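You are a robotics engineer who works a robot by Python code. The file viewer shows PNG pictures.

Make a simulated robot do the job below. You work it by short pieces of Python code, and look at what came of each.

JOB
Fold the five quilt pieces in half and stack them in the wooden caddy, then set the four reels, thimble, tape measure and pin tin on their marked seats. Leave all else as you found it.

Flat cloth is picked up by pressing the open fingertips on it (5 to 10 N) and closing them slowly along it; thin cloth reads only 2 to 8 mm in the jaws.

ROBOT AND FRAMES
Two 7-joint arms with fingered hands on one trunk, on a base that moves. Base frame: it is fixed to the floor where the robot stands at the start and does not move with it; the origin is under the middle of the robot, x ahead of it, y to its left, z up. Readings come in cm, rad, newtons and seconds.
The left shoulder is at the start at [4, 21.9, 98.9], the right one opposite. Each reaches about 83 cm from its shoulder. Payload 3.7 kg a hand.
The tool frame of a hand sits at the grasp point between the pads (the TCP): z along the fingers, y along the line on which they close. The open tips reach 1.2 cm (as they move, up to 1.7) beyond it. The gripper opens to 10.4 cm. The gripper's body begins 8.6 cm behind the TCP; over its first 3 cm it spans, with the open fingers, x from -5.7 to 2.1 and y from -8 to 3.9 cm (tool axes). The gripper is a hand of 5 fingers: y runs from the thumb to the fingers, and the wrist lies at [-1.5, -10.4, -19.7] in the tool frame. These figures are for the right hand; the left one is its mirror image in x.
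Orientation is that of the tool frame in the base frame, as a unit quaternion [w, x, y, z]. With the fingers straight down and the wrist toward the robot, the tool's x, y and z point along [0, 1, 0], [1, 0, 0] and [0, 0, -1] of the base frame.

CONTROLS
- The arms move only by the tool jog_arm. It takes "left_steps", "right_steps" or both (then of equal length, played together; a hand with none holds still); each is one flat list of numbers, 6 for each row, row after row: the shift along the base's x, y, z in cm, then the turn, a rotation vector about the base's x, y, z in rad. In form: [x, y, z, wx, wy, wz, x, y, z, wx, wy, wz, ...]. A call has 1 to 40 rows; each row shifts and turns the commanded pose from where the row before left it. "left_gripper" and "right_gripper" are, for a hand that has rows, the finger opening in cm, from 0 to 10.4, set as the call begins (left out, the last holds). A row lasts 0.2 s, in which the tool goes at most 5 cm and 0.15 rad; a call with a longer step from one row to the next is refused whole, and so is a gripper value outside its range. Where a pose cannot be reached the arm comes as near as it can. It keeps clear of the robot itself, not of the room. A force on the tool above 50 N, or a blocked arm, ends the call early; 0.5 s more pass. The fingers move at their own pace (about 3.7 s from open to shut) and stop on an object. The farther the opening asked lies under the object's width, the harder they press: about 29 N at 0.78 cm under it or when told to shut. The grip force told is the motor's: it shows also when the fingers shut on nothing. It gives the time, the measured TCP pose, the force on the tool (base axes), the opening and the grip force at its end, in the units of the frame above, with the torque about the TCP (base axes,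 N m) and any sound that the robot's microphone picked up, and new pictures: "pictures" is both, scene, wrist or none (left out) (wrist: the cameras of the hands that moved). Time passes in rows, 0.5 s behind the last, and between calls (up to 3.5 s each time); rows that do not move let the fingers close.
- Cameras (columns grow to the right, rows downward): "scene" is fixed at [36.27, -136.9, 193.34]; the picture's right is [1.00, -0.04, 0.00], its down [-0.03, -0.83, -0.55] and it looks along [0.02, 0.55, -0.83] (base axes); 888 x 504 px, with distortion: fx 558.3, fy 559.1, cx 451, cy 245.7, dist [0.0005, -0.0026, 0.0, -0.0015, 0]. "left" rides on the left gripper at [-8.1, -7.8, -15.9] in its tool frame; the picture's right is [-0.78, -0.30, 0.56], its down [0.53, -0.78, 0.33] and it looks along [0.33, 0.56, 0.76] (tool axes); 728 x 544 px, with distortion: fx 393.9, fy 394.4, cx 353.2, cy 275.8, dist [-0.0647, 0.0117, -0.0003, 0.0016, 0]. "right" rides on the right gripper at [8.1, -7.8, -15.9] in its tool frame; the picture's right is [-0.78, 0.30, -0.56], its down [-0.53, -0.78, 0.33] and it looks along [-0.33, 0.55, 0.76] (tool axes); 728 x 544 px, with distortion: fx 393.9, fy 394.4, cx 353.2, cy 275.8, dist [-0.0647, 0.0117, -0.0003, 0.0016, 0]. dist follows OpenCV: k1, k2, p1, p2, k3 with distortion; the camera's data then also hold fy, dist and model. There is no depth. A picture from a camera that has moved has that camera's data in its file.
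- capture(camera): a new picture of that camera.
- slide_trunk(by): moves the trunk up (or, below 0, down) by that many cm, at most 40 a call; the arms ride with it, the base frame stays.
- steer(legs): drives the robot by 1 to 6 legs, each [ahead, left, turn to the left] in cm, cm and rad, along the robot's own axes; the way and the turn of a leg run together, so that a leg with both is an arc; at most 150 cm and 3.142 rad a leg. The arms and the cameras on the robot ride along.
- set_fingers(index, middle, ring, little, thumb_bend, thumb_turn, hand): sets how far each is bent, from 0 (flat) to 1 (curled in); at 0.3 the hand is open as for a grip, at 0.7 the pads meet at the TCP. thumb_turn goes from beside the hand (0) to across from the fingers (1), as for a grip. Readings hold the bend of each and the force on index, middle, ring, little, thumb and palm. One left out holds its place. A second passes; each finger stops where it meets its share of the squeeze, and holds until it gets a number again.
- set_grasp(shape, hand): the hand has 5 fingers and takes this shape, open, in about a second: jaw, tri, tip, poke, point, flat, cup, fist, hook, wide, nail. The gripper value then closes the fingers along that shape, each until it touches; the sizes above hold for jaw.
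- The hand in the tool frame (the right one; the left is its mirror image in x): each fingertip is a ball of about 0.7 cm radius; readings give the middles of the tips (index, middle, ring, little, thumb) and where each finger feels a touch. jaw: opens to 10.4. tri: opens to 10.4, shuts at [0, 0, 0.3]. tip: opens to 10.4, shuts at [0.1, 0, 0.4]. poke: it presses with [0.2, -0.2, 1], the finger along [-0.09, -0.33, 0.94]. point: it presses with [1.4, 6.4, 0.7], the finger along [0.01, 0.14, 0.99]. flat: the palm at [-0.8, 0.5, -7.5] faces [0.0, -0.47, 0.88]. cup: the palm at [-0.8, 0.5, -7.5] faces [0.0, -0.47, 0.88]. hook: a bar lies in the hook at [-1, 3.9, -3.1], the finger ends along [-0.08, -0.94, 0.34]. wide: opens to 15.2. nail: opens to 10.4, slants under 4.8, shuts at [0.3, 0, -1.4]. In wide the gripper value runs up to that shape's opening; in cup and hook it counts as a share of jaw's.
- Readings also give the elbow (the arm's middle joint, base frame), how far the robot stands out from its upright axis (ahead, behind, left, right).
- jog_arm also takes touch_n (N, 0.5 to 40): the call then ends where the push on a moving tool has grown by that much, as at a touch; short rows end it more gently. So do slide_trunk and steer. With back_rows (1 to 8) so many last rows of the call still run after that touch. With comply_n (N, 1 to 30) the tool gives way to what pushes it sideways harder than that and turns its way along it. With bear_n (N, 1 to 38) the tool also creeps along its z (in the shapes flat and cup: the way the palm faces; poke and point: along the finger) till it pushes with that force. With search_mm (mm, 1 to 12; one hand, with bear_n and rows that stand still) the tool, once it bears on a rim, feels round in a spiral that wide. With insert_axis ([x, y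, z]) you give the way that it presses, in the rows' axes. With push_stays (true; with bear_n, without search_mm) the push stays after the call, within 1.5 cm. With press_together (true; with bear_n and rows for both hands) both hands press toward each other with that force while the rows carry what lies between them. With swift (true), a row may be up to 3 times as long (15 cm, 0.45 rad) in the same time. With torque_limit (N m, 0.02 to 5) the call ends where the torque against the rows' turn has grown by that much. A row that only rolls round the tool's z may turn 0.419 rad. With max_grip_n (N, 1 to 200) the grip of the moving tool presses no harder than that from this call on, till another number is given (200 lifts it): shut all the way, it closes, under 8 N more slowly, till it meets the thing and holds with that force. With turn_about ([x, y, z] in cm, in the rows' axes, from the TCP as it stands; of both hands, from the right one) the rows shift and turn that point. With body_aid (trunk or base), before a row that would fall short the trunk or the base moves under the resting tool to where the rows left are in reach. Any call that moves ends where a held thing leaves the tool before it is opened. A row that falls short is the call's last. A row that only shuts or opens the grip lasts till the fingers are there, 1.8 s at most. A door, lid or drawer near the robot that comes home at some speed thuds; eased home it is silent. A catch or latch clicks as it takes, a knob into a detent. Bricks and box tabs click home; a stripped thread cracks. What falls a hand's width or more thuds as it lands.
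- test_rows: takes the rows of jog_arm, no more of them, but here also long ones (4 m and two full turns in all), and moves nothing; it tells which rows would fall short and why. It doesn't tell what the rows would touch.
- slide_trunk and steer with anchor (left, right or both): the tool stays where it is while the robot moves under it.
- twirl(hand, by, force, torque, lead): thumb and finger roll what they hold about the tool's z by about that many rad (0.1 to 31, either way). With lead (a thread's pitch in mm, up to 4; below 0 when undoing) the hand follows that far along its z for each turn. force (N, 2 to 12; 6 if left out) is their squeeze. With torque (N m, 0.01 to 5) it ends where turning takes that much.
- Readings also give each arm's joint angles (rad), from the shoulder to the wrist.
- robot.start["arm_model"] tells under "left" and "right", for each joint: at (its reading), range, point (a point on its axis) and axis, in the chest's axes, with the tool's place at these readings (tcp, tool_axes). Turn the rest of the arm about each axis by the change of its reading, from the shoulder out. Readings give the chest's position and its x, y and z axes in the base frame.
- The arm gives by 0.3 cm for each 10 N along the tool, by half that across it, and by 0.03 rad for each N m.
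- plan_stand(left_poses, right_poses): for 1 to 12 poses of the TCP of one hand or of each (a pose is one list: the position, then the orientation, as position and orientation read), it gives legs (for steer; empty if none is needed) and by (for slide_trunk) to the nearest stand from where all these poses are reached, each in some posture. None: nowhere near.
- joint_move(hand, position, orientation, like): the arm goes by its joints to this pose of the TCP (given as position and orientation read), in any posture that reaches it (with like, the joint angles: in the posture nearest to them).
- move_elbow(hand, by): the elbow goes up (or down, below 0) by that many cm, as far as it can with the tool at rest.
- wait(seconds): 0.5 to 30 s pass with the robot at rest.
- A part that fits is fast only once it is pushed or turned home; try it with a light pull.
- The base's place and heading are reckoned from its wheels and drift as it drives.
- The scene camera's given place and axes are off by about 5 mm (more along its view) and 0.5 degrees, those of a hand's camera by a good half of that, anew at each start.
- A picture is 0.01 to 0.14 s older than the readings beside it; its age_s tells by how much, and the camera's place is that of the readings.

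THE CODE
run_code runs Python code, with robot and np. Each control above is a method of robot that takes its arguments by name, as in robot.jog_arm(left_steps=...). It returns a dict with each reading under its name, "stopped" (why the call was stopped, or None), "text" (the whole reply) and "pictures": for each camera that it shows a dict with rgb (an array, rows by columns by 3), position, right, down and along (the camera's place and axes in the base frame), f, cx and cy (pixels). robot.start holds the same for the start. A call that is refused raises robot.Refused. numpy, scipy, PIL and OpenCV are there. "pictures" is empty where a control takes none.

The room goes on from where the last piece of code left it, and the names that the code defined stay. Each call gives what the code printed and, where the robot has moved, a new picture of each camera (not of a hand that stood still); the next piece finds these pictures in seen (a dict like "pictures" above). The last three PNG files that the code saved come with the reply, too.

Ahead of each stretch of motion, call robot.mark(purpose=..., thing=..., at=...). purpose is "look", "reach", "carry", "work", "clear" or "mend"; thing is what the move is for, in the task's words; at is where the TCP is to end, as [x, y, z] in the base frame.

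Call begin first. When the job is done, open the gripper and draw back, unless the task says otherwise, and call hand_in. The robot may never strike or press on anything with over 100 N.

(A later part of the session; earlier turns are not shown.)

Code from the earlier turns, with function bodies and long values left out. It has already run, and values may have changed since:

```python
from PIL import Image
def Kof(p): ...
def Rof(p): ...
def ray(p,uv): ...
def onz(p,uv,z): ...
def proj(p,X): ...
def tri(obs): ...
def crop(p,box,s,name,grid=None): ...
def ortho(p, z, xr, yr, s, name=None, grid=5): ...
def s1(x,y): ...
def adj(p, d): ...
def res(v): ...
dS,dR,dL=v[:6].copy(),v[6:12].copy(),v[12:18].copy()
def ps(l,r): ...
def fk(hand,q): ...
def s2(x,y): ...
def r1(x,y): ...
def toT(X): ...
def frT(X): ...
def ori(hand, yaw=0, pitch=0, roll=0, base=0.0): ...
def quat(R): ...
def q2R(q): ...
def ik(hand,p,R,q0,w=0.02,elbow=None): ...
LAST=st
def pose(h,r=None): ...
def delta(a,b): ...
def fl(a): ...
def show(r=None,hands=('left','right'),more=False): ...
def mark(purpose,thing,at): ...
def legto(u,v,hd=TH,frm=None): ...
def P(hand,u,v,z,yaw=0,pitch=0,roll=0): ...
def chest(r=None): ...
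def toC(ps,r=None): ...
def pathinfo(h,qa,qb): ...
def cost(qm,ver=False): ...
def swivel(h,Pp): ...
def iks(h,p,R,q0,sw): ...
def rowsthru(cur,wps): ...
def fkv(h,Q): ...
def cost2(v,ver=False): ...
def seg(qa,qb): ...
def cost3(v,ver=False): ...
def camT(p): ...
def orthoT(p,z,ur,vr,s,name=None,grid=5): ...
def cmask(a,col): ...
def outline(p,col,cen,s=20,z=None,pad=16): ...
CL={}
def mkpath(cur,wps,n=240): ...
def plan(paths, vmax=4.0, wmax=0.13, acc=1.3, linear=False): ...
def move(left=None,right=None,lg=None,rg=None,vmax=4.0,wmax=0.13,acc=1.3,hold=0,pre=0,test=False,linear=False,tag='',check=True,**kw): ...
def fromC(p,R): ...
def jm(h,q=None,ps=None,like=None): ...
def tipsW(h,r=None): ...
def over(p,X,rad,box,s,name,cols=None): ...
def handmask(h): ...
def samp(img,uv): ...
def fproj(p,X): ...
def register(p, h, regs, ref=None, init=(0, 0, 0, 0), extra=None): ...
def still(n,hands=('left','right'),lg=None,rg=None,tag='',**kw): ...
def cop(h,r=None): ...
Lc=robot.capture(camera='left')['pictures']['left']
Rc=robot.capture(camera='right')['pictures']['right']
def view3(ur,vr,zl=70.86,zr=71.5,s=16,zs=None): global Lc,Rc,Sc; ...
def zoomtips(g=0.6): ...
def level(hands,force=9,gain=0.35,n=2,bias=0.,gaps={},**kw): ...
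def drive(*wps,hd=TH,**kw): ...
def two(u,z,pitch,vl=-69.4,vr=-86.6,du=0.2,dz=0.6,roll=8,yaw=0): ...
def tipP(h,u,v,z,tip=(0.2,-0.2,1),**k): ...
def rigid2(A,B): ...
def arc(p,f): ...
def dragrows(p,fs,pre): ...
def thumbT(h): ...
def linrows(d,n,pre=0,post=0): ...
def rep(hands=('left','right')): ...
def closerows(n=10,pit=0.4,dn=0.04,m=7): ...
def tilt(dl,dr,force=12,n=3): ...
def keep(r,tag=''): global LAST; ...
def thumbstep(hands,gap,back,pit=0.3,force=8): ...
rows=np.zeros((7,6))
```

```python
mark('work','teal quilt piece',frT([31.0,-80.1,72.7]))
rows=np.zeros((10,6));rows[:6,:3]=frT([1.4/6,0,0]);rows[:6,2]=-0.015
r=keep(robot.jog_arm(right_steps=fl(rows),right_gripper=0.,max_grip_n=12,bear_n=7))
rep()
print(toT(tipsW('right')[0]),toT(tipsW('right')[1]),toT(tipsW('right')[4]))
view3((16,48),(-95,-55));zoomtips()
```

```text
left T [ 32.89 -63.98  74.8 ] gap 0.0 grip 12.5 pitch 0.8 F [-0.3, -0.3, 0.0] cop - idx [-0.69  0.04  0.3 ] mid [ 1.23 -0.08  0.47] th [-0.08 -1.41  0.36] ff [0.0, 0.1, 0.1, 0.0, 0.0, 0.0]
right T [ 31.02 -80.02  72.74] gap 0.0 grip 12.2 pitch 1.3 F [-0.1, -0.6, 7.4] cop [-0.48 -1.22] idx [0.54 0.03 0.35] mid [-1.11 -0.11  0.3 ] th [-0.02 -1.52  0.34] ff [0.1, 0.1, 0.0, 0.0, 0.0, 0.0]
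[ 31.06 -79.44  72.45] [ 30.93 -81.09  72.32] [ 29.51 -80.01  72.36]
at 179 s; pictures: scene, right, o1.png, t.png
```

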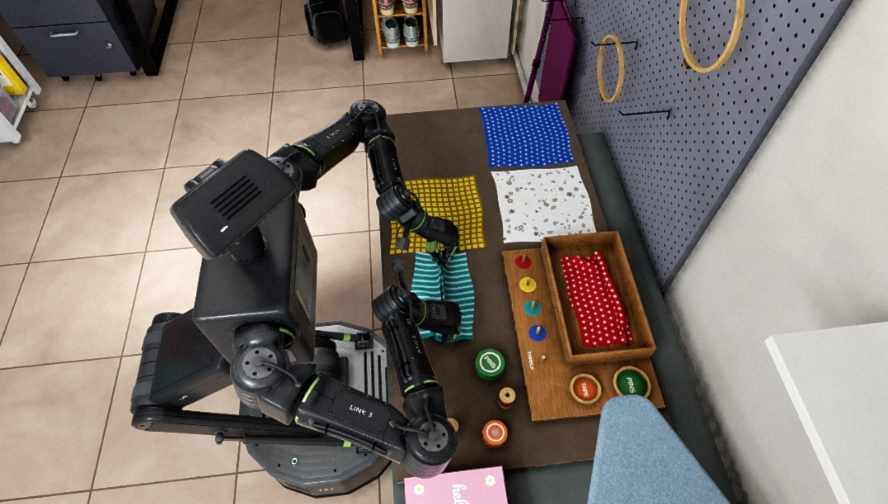

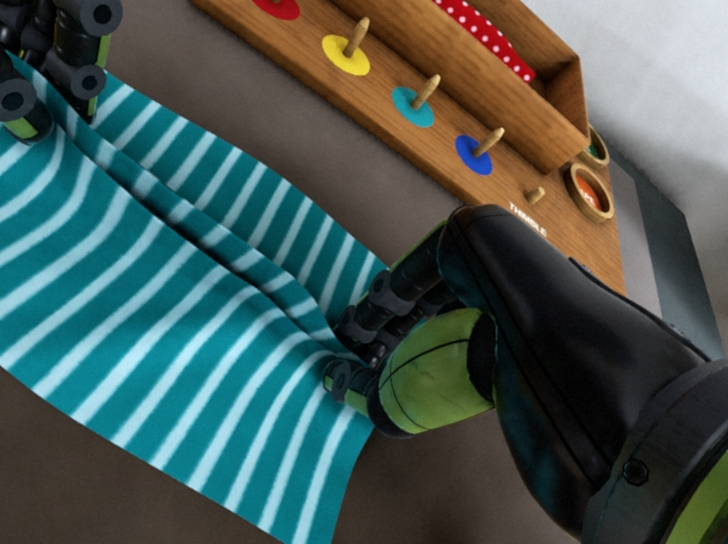

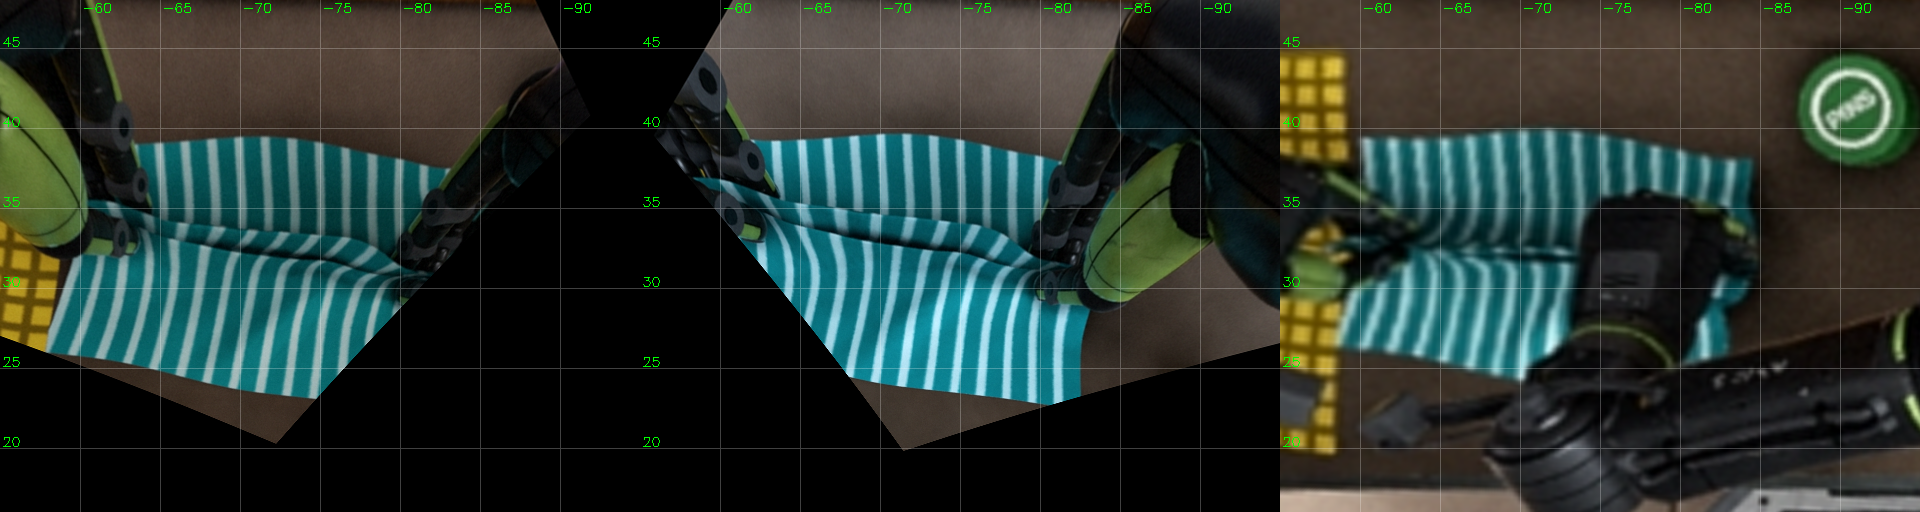

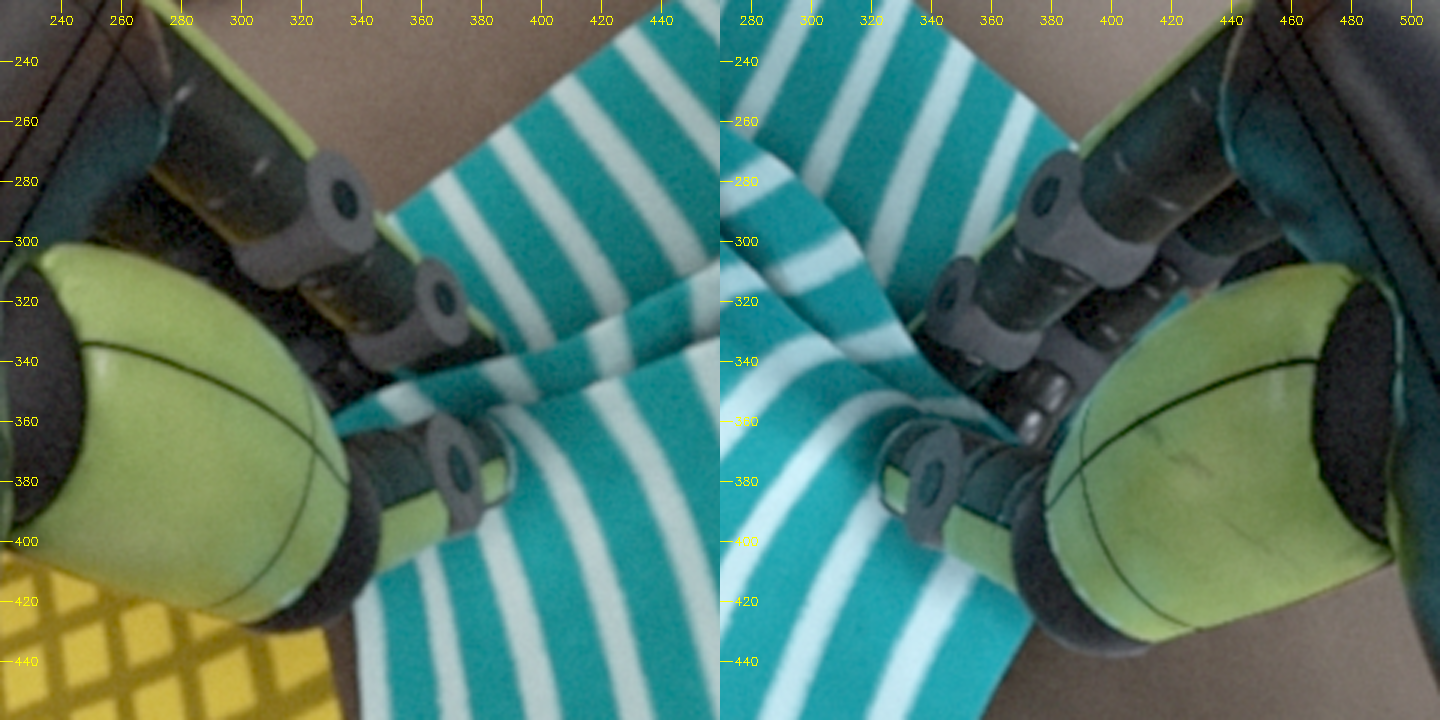

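```python
mark('carry','teal quilt piece',frT([42,-74,88]))
W=[(P('left',32.8,-64.1,76.5,roll=7,pitch=1),P('right',31.8,-80.1,76.6,roll=8,pitch=1)),
   (P('left',33.6,-64.6,82,roll=10,pitch=3),P('right',33.2,-80.6,82.6,roll=10,pitch=3)),
   (P('left',40.2,-66.6,88,roll=10,pitch=8),P('right',39.8,-82.6,88.6,roll=10,pitch=8))]
r=move([w[0] for w in W],[w[1] for w in W],vmax=1.6,acc=0.5,hold=2)
rep()
Lc=robot.capture(camera='left')['pictures']['left'];Rc=robot.capture(camera='right')['pictures']['right'];Sc=robot.capture(camera='scene')['pictures']['scene']
crop(Sc['rgb'],(380,180,600,380),5,'s.png',20)
```

```text
left T [ 40.14 -66.62  88.05] gap 0.0 grip 11.7 pitch 7.8 F [-0.3, 0.2, 0.1] cop - idx [-0.69  0.04  0.3 ] mid [ 1.23 -0.08  0.47] th [-0.08 -1.41  0.36] ff [0.1, 0.0, 0.0, 0.1, 0.1, 0.1]
right T [ 39.74 -82.71  88.25] gap 0.0 grip 12.2 pitch 7.8 F [0.3, 0.2, -0.2] cop - idx [0.68 0.   0.27] mid [-1.04 -0.02  0.38] th [ 0.08 -1.42  0.24] ff [0.0, 0.0, 0.0, 0.0, 0.0, 0.0]
at 183 s; pictures: scene, right, left, s.png
```

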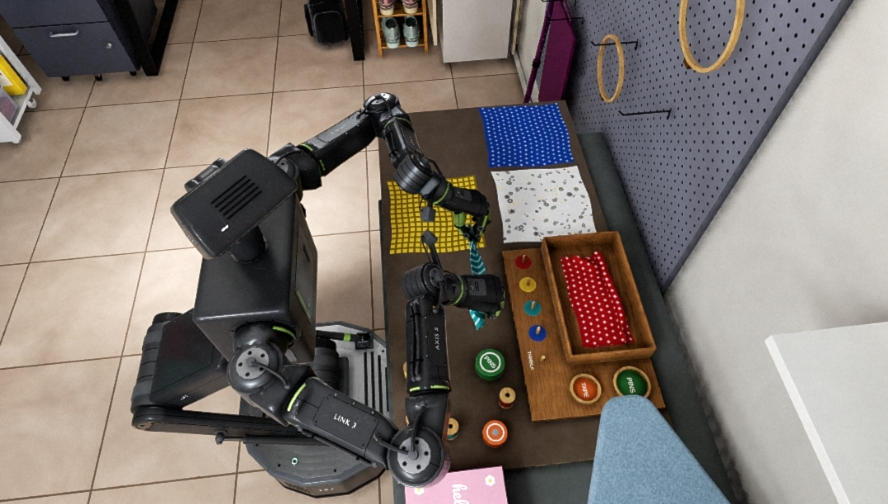

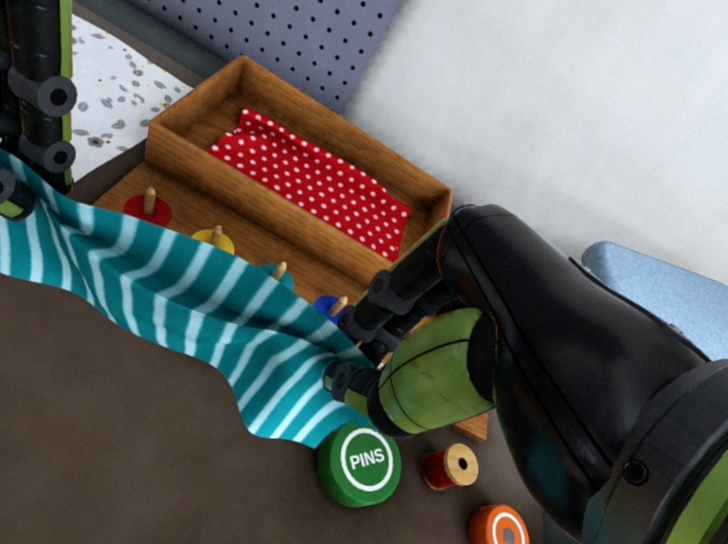

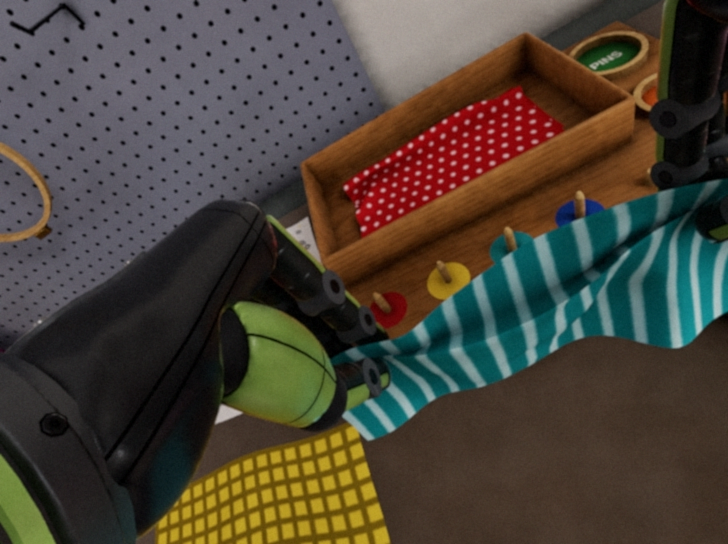

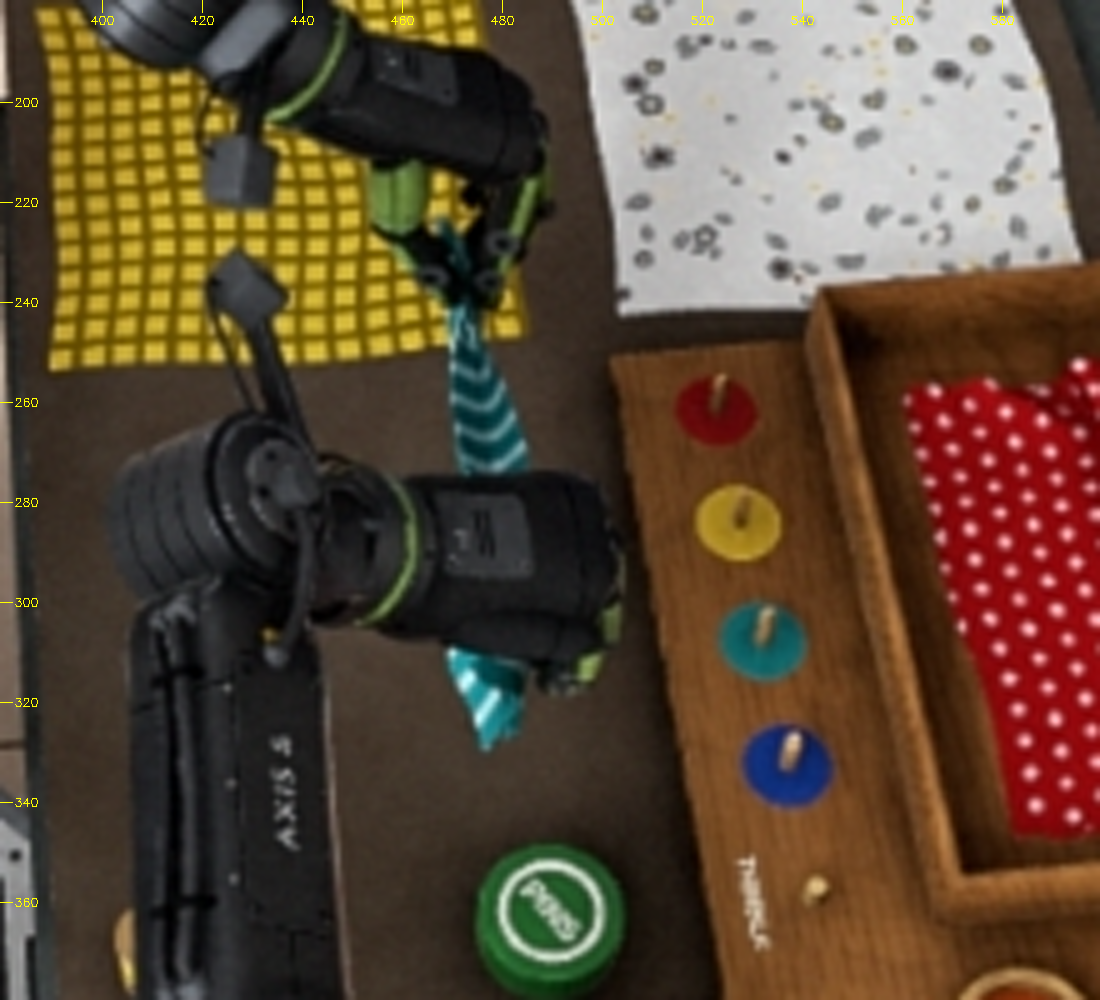

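```python
for a,b in [((680,348),(250,432)),((578,338),(215,366)),((490,385),(130,330))]:
    try:
        X=tri([(Lc,a),(Rc,b)]);print(X, toT(X[0] if isinstance(X,tuple) else X))
    except Exception as e: print(e)
print(toT(onz(Lc,(368,440),80)),toT(onz(Rc,(315,447),80.5)))
W=[two(53.5,90,15,-69.2,-85.2,roll=10),two(58.5,87.8,17,-70,-86,roll=10),two(63.5,83,21,-70,-86,roll=10),two(67.5,78.6,25,-70,-86,roll=10),two(70.6,76.2,27,-70,-86,roll=10),two(72.4,75.0,28,-70,-86,roll=10)]
move([w[0] for w in W],[w[1] for w in W],vmax=1.5,test=True)
```

```text
(array([ 42.55, -78.15,  79.57]), array([0.17, 0.17])) [ 36.82 -81.01  79.57]
(array([ 45.8 , -74.26,  77.84]), array([0.16, 0.16])) [ 40.34 -77.37  77.84]
(array([ 45.76, -67.95,  75.93]), array([0.25, 0.25])) [ 40.76 -71.07  75.93]
[ 38.92 -62.7   80.  ] [ 37.42 -84.93  80.5 ]
27 rows: every row is in reach
left fingertips at the last pose, as now bent (base frame): [[77.6, -65.3, 74.9], [77.7, -63.4, 74.4], [77.4, -61.9, 74.6], [77.1, -60.1, 75.5], [76.4, -64.8, 74.1]]
right fingertips at the last pose, as now bent (base frame): [[78.2, -79.8, 75.4], [78.5, -81.6, 75.1], [78.6, -83.2, 75.2], [78.5, -84.9, 76.1], [77.0, -80.5, 74.6]]
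at 183 s; pictures: scene
```

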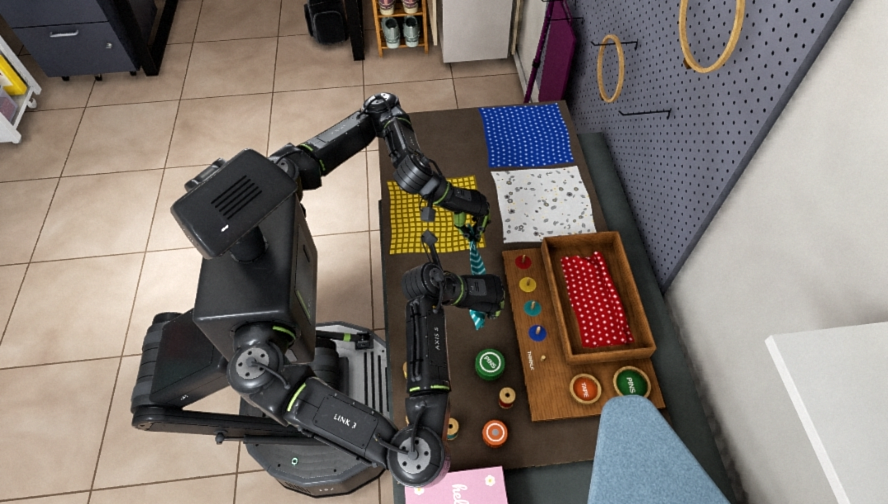

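```python
mark('carry','teal quilt piece',frT([72.4,-78,75]))
r=move([w[0] for w in W],[w[1] for w in W],vmax=1.5,acc=0.25,hold=1)
rep()
Lc=robot.capture(camera='left')['pictures']['left'];Rc=robot.capture(camera='right')['pictures']['right'];Sc=robot.capture(camera='scene')['pictures']['scene']
crop(Sc['rgb'],(500,200,700,400),5,'s.png',20)
```

```text
left T [ 72.64 -70.04  75.  ] gap 0.0 grip 12.0 pitch 26.4 F [-0.3, -0.4, 0.3] cop - idx [-0.69  0.04  0.3 ] mid [ 1.23 -0.08  0.47] th [-0.08 -1.41  0.36] ff [0.1, 0.0, 0.0, 0.0, 0.0, 0.0]
right T [ 72.21 -86.    75.52] gap 0.0 grip 12.1 pitch 26.6 F [0.3, 0.5, -0.4] cop - idx [0.68 0.   0.27] mid [-1.04 -0.02  0.38] th [ 0.08 -1.42  0.24] ff [0.0, 0.1, 0.0, 0.1, 0.0, 0.1]
at 190 s; pictures: scene, right, left, s.png
```

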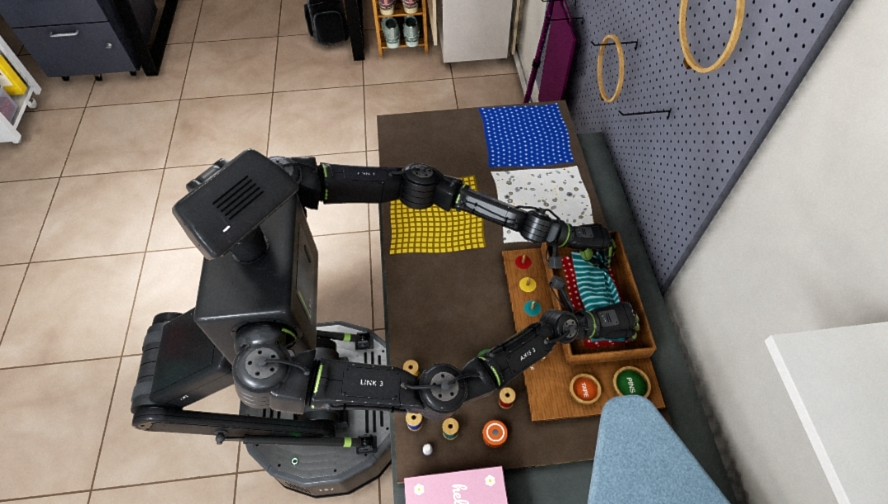

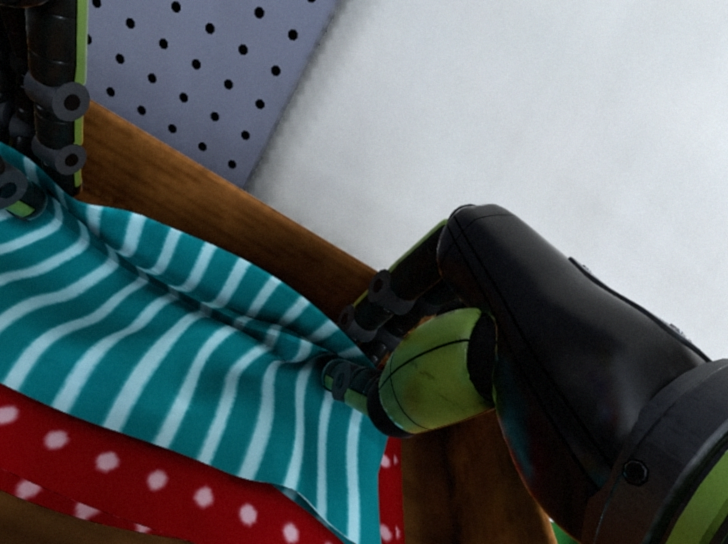

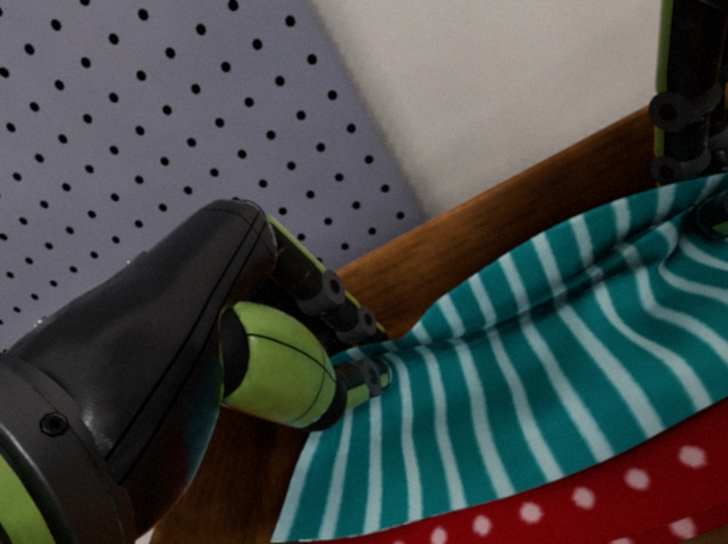

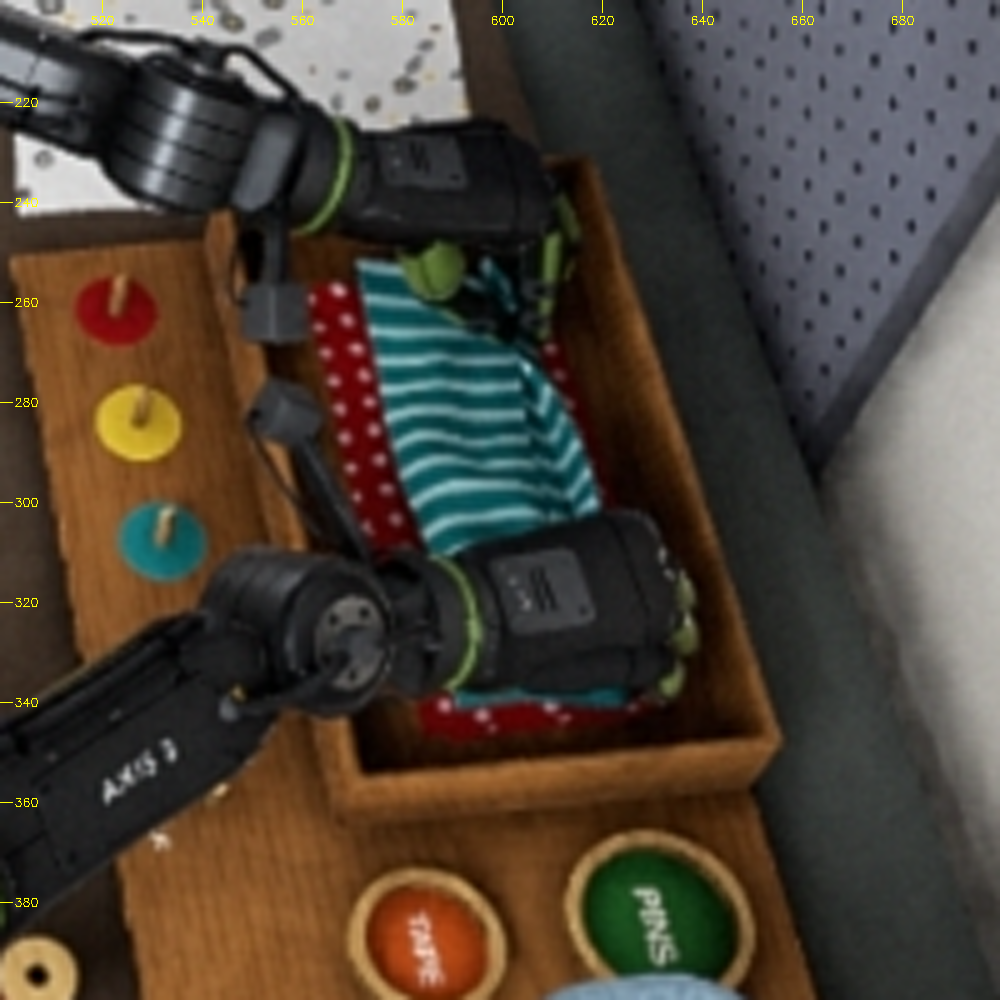

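```python
mark('clear','teal quilt piece',frT([72.6,-78,75.8]))
rows=np.zeros((6,6));rows[0,2]=0.3;rows[1,2]=0.3;rows[2:5,:3]=frT([0.15,0,0]);
r=keep(robot.jog_arm(left_steps=fl(rows),right_steps=fl(rows),left_gripper=2.6,right_gripper=2.6))
rep()
Lc=robot.capture(camera='left')['pictures']['left'];Rc=robot.capture(camera='right')['pictures']['right'];Sc=robot.capture(camera='scene')['pictures']['scene']
crop(Sc['rgb'],(500,200,700,400),5,'s.png',20)
```

```text
left T [ 73.09 -70.    75.61] gap 2.69 grip 0.1 pitch 26.4 F [-0.2, 0.0, 0.1] cop - idx [-0.68  2.03  0.45] mid [1.09 1.93 0.37] th [ 0.05 -2.05  0.32] ff [0.0, 0.0, 0.0, 0.0, 0.1, 0.0]
right T [ 72.67 -86.    76.11] gap 2.54 grip 0.1 pitch 26.5 F [-0.2, 0.1, -0.7] cop - idx [0.57 2.05 0.44] mid [-1.08  1.92  0.44] th [ 0.   -2.1   0.38] ff [0.0, 0.1, 0.0, 0.0, 0.0, 0.0]
at 193 s; pictures: scene, right, left, s.png
```

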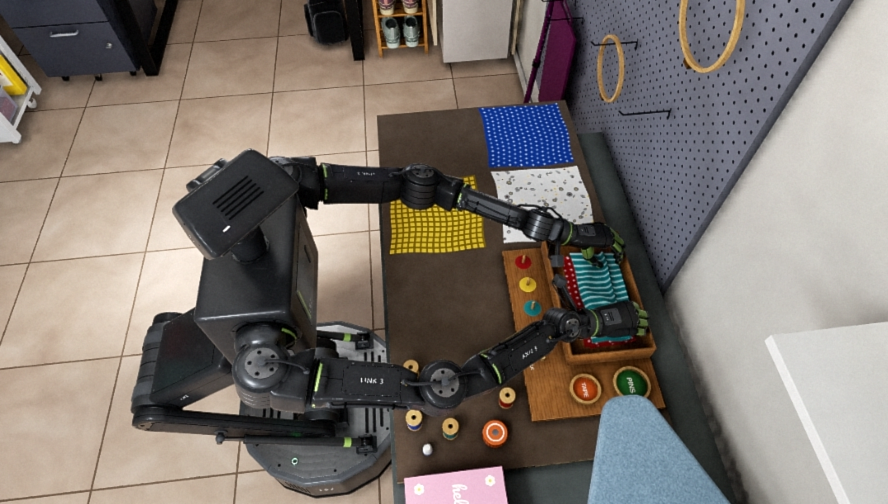

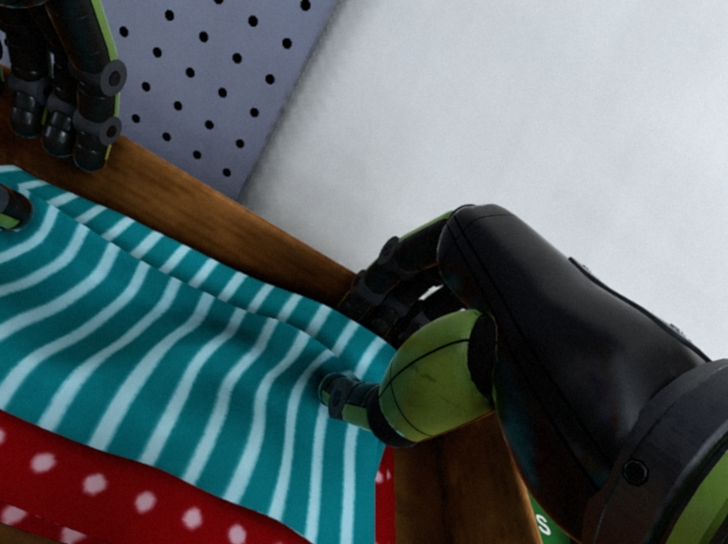

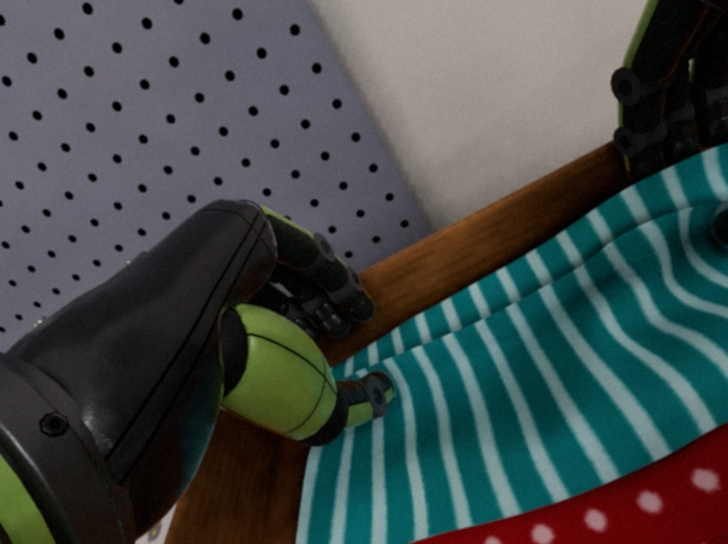

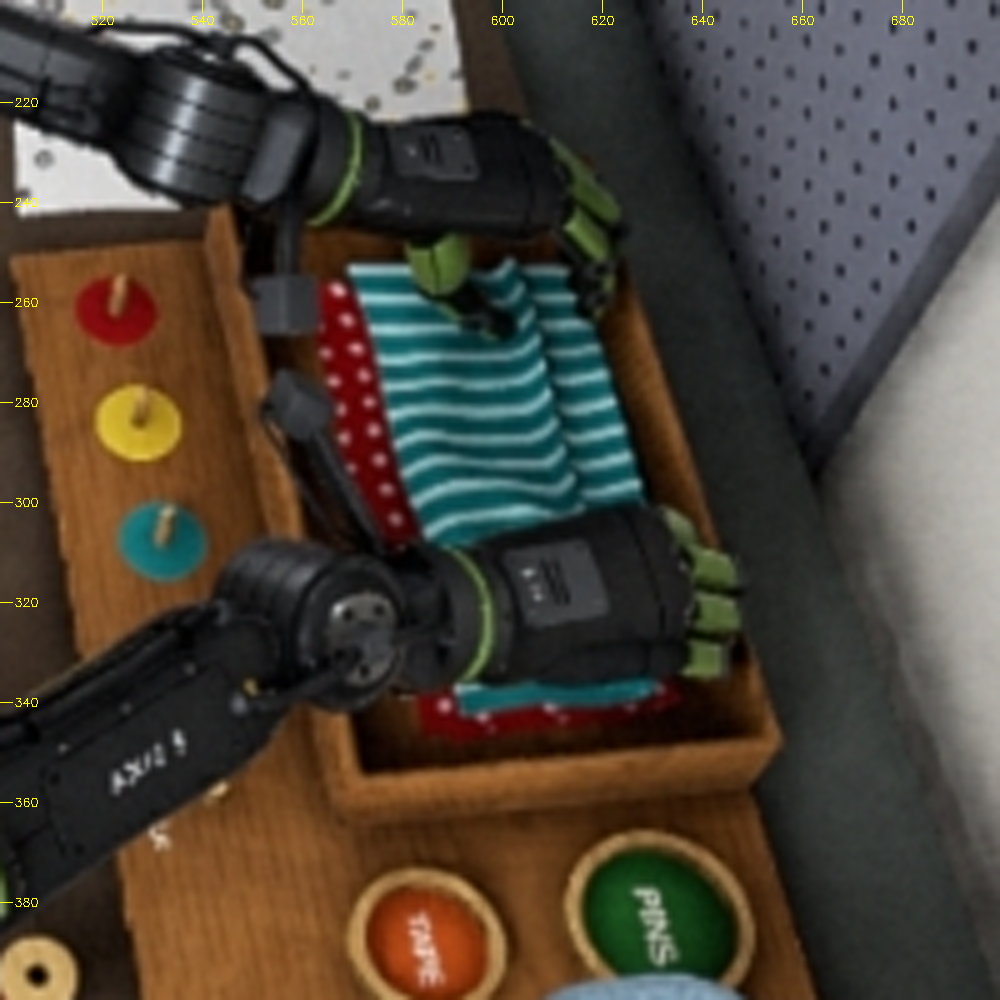

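```python
print(CL)
WL=[P('left',73.0,-70,78.5,roll=10,pitch=26),P('left',70,-68.5,83,roll=10,pitch=22),P('left',55,-56,86,roll=8,pitch=10),P('left',38,-41,83,roll=7,pitch=2),P('left',32.9,-37.25,78,roll=7,pitch=0.3)]
WR=[P('right',72.6,-86,79.1,roll=10,pitch=26),P('right',69.6,-85,83.6,roll=10,pitch=22),P('right',54.6,-73.5,86.6,roll=8,pitch=10),P('right',37.6,-58.5,83.6,roll=7,pitch=2),P('right',32.4,-54.75,78.6,roll=7,pitch=0.3)]
move(WL,WR,test=True)
move(WL+[P('left',32.9,-37.25,72.2,roll=7,pitch=0.3)],WR+[P('right',32.4,-54.75,72.6,roll=7,pitch=0.3)],test=True)
print([ (j['range']) for j in robot.start['arm_model']['right']['joints']] if 'joints' in robot.start['arm_model']['right'] else robot.start['arm_model']['right'])
```

```text
{'red': {'c': array([ 32.68, -20.01]), 'area': 625.9649999999999, 11: array([20.15, 45.15, 32.65]), 9: array([20.45, 44.85, 32.65]), 0: array([20.3 , 45.8 , 33.05]), -9: array([19.9 , 44.6 , 32.25]), -11: array([19.55, 44.35, 31.95]), 'v': array([ -7.1, -33.1, -20.1])}, 'blue': {'c': array([ 62.79, -19.68]), 'area': 609.1625, 11: array([50.35, 75.15, 62.75]), 9: array([50.6 , 74.85, 62.72]), 0: array([50.5 , 75.85, 63.17]), -9: array([50.05, 74.75, 62.4 ]), -11: array([49.85, 74.4 , 62.12]), 'v': array([ -7.2, -32.6, -19.9])}, 'yellow': {'c': array([ 32.83, -46.49]), 'area': 648.145, 11: array([20.05, 45.45, 32.75]), 9: array([20.35, 45.5 , 32.92]), 0: array([20.2, 46. , 33.1]), -9: array([19.8, 45. , 32.4]), -11: array([19.4 , 45.05, 32.22]), 'v': array([-33.7, -59.7, -46.7])}, 'white': {'c': array([ 62.79, -45.74]), 'area': 609.1125, 11: array([50.2 , 75.5 , 62.85]), 9: array([50.6 , 75.45, 63.03]), 0: array([50.45, 76.05, 63.25]), -9: array([50.1, 75.1, 62.6]), -11: array([49.95, 75.  , 62.48]), 'v': array([-33.5, -57.5, -45.5])},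 'teal': {'c': array([ 32.94, -72.9 ]), 'area': 630.6274999999999, 11: array([20.25, 45.5 , 32.88]), 9: array([20.55, 45.5 , 33.02]), 0: array([20.45, 45.95, 33.2 ]), -9: array([20.  , 45.05, 32.52]), -11: array([19.75, 45.05, 32.4 ]), 'v': array([-60.3 , -85.85, -73.07])}}
18 rows: every row is in reach
left fingertips at the last pose, as now bent (base frame): [[37.5, -35.3, 77.7], [37.4, -33.6, 77.5], [37.3, -32.0, 77.6], [37.3, -30.2, 78.7], [33.4, -35.0, 77.7]]
right fingertips at the last pose, as now bent (base frame): [[38.2, -51.5, 78.3], [38.3, -53.2, 78.1], [38.4, -54.9, 78.3], [38.7, -56.5, 79.3], [34.1, -52.4, 78.3]]
19 rows: every row is in reach
left fingertips at the last pose, as now bent (base frame): [[37.5, -35.3, 71.9], [37.4, -33.6, 71.7], [37.3, -32.0, 71.8], [37.3, -30.2, 72.9], [33.4, -35.0, 71.9]]
right fingertips at the last pose, as now bent (base frame): [[38.2, -51.5, 72.3], [38.3, -53.2, 72.1], [38.4, -54.9, 72.3], [38.7, -56.5, 73.3], [34.1, -52.4, 72.3]]
{'at': [2.4206, 0.39898, 1.32191, 1.90538, 1.34216, 1.6729, 0.80111], 'range': [[-1.15192, 2.96706], [-0.40143, 2.56563], [-2.56563, 2.56563], [0.03491, 2.51327], [-2.86234, 2.86234], [-2.00713, 2.00713], [-3.00197, 3.00197]], 'point': [[3.91, -14.84, 0.1], [3.91, -21.69, 0.11], [9.69, -25.38, 6.71], [22.32, -35.75, 21.87], [17.48, -43.79, 19.92], [5.35, -58.06, 13.16], [8.7, -58.06, 8.8]], 'axis': [[0.0, -1.0, 0.0022], [0.7517, -0.0015, -0.6595], [0.6077, -0.3869, 0.6936], [0.6655, -0.2286, -0.7106], [-0.609, -0.7167, -0.3398], [0.5711, -0.6935, 0.4391], [0.6095, 0.0, -0.7928]], 'slides': [False, False, False, False, False, False, False], 'tcp': [15.98, -56.57, -6.47], 'tool_axes': [[-0.0027, 1.0, -0.002], [0.9999, 0.0027, 0.0097], [0.0097, -0.002, -1.0]]}
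at 193 s; pictures: scene
```

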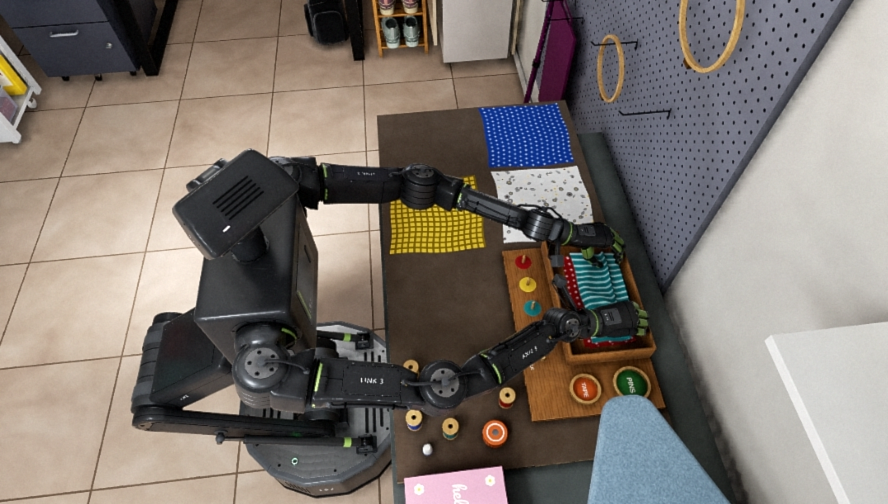

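```python
mark('reach','yellow quilt piece',frT([32.6,-46,78]))
r=move(WL,WR,lg=6.5,rg=6.5,vmax=3.6,acc=0.9,hold=1,max_grip_n=200)
rep();print(toT(LAST['left_elbow']),toT(LAST['right_elbow']),LAST['left_joint angles'],LAST['right_joint angles'])
view3((15,50),(-66,-28))
Image.fromarray(orthoT(adj(Sc,dS),73.3,(55,80),(-97,-59),25)).save('s.png')
```

```text
left T [ 32.9  -37.2   77.97] gap 6.4 grip 0.1 pitch 0.6 F [-0.1, -0.1, -0.1] cop - idx [-0.6   3.98  0.38] mid [1.05 3.99 0.33] th [ 0.03 -4.13  0.28] ff [0.0, 0.0, 0.0, 0.1, 0.0, 0.0]
right T [ 32.44 -54.78  78.67] gap 6.47 grip 0.0 pitch 0.1 F [0.4, 0.6, 0.0] cop - idx [0.55 3.9  0.47] mid [-1.08  3.94  0.37] th [ 0.03 -3.97  0.28] ff [0.0, 0.0, 0.1, 0.0, 0.1, 0.0]
[ -5.06 -23.09 100.31] [ 26.66 -87.83  98.7 ] [1.248, 1.737, -1.335, 2.15, 1.337, -0.836, 0.574] [1.566, -0.297, -1.588, 1.52, 0.911, -1.6, 1.843]
at 198 s; pictures: scene, right, left, o1.png, s.png
```

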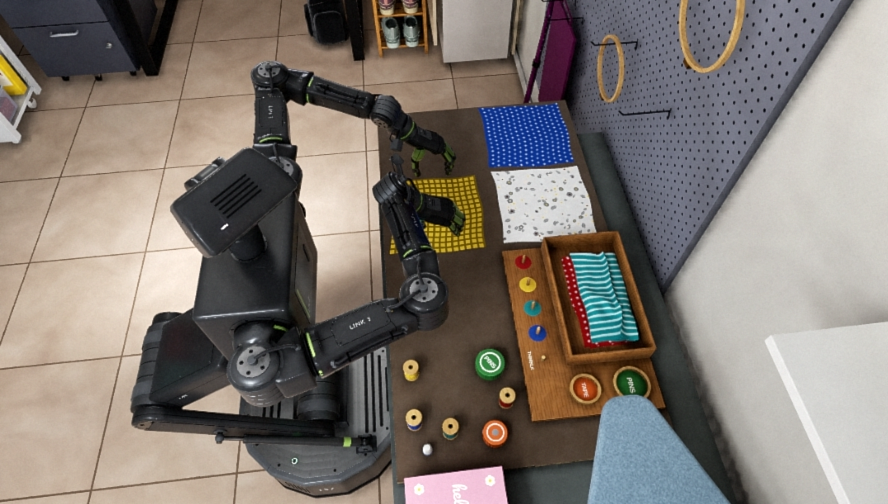

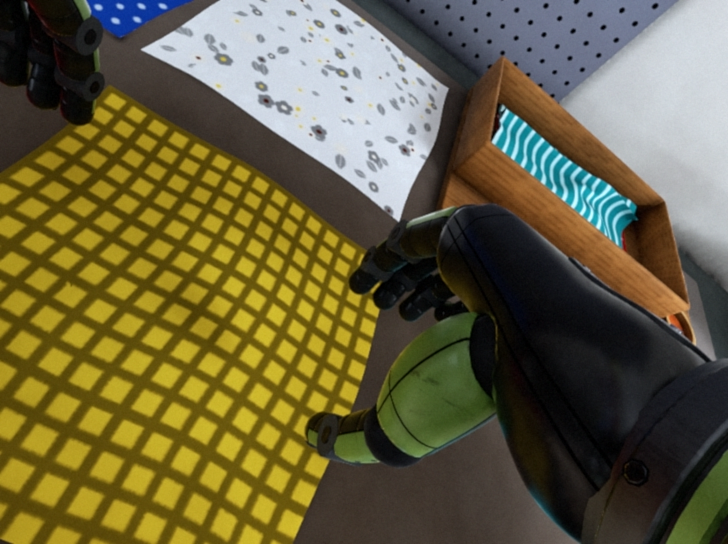

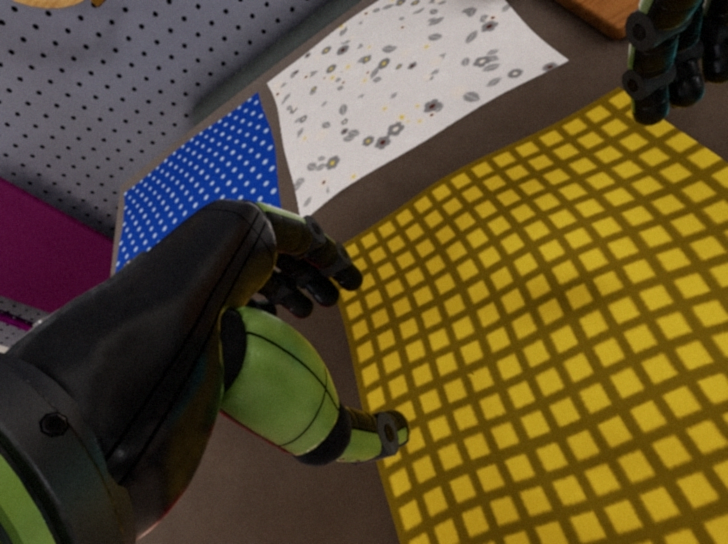

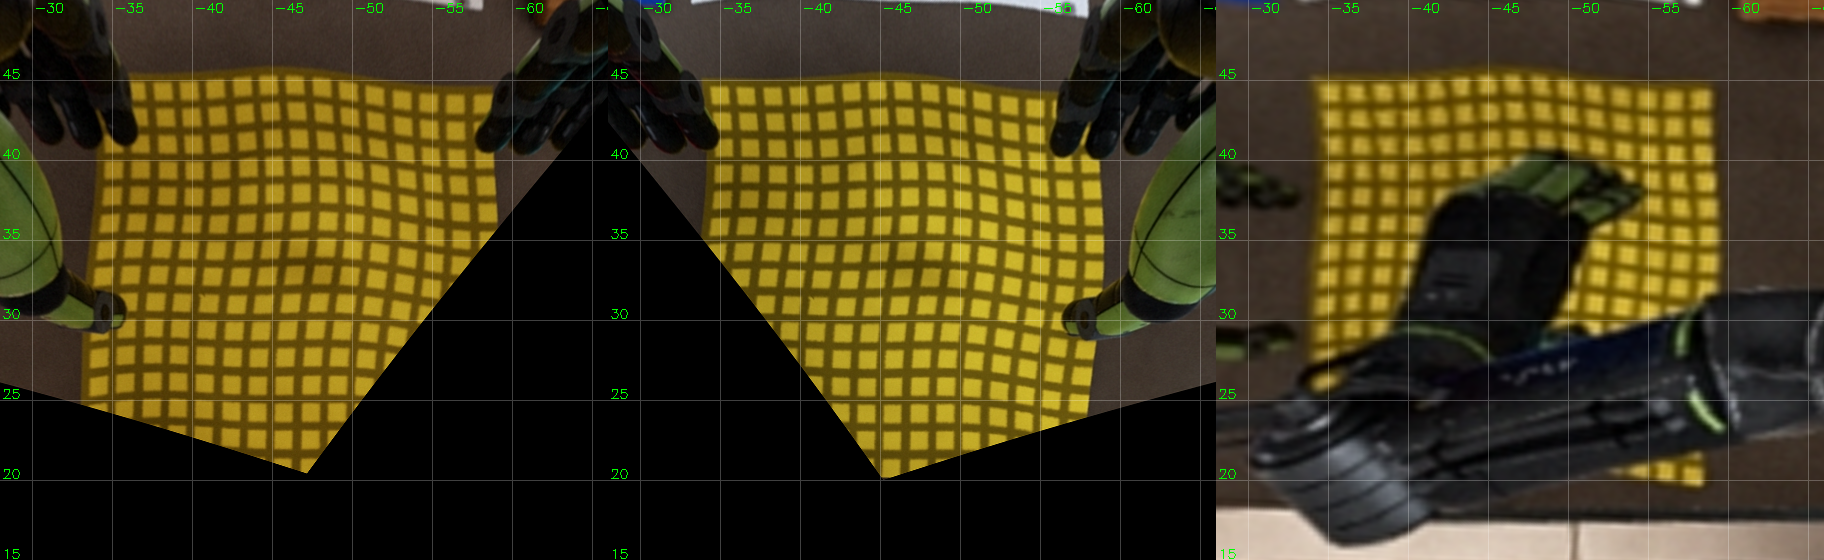

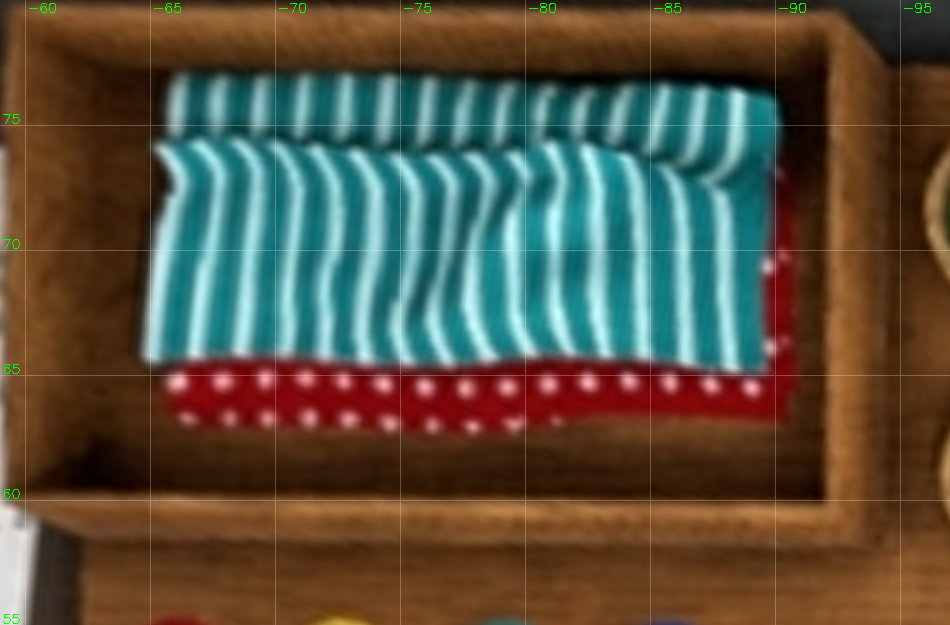

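```python
mark('reach','yellow quilt piece',frT([32.4,-46.1,72.5]))
r=move([P('left',32.7,-37.4,72.65,roll=7,pitch=0.1)],[P('right',32.0,-54.9,73.1,roll=7,pitch=0.1)],vmax=2.2,acc=0.7)
rep()
r=still(5,bear_n=10);rep()
```

```text
left T [ 32.69 -37.43  72.73] gap 6.4 grip 0.1 pitch 0.1 F [0.0, 0.0, 0.0] cop - idx [-0.6   3.98  0.38] mid [1.05 3.99 0.33] th [ 0.03 -4.13  0.28] ff [0.0, 0.0, 0.0, 0.0, 0.0, 0.1]
right T [ 31.97 -54.91  73.1 ] gap 6.47 grip 0.0 pitch 0.1 F [0.5, 0.6, 0.0] cop - idx [0.55 3.9  0.47] mid [-1.08  3.94  0.37] th [ 0.03 -3.97  0.28] ff [0.0, 0.0, 0.0, 0.0, 0.0, 0.1]
left T [ 32.76 -37.52  72.27] gap 6.4 grip 0.1 pitch 0.6 F [0.3, 2.2, 9.8] cop [0.76 1.11] idx [-0.6   3.98  0.38] mid [1.08 3.83 0.3 ] th [ 0.03 -4.13  0.28] ff [0.0, 2.5, 0.0, 0.0, 0.0, 0.1]
right T [ 31.94 -54.82  72.72] gap 6.44 grip 0.1 pitch 0.4 F [0.7, -2.2, 9.6] cop [-0.12 -1.91] idx [0.55 3.9  0.47] mid [-1.11  3.87  0.31] th [-0.14 -4.02  0.34] ff [0.0, 0.6, 0.0, 0.1, 0.0, 0.0]
at 201 s; pictures: scene, right, left
```

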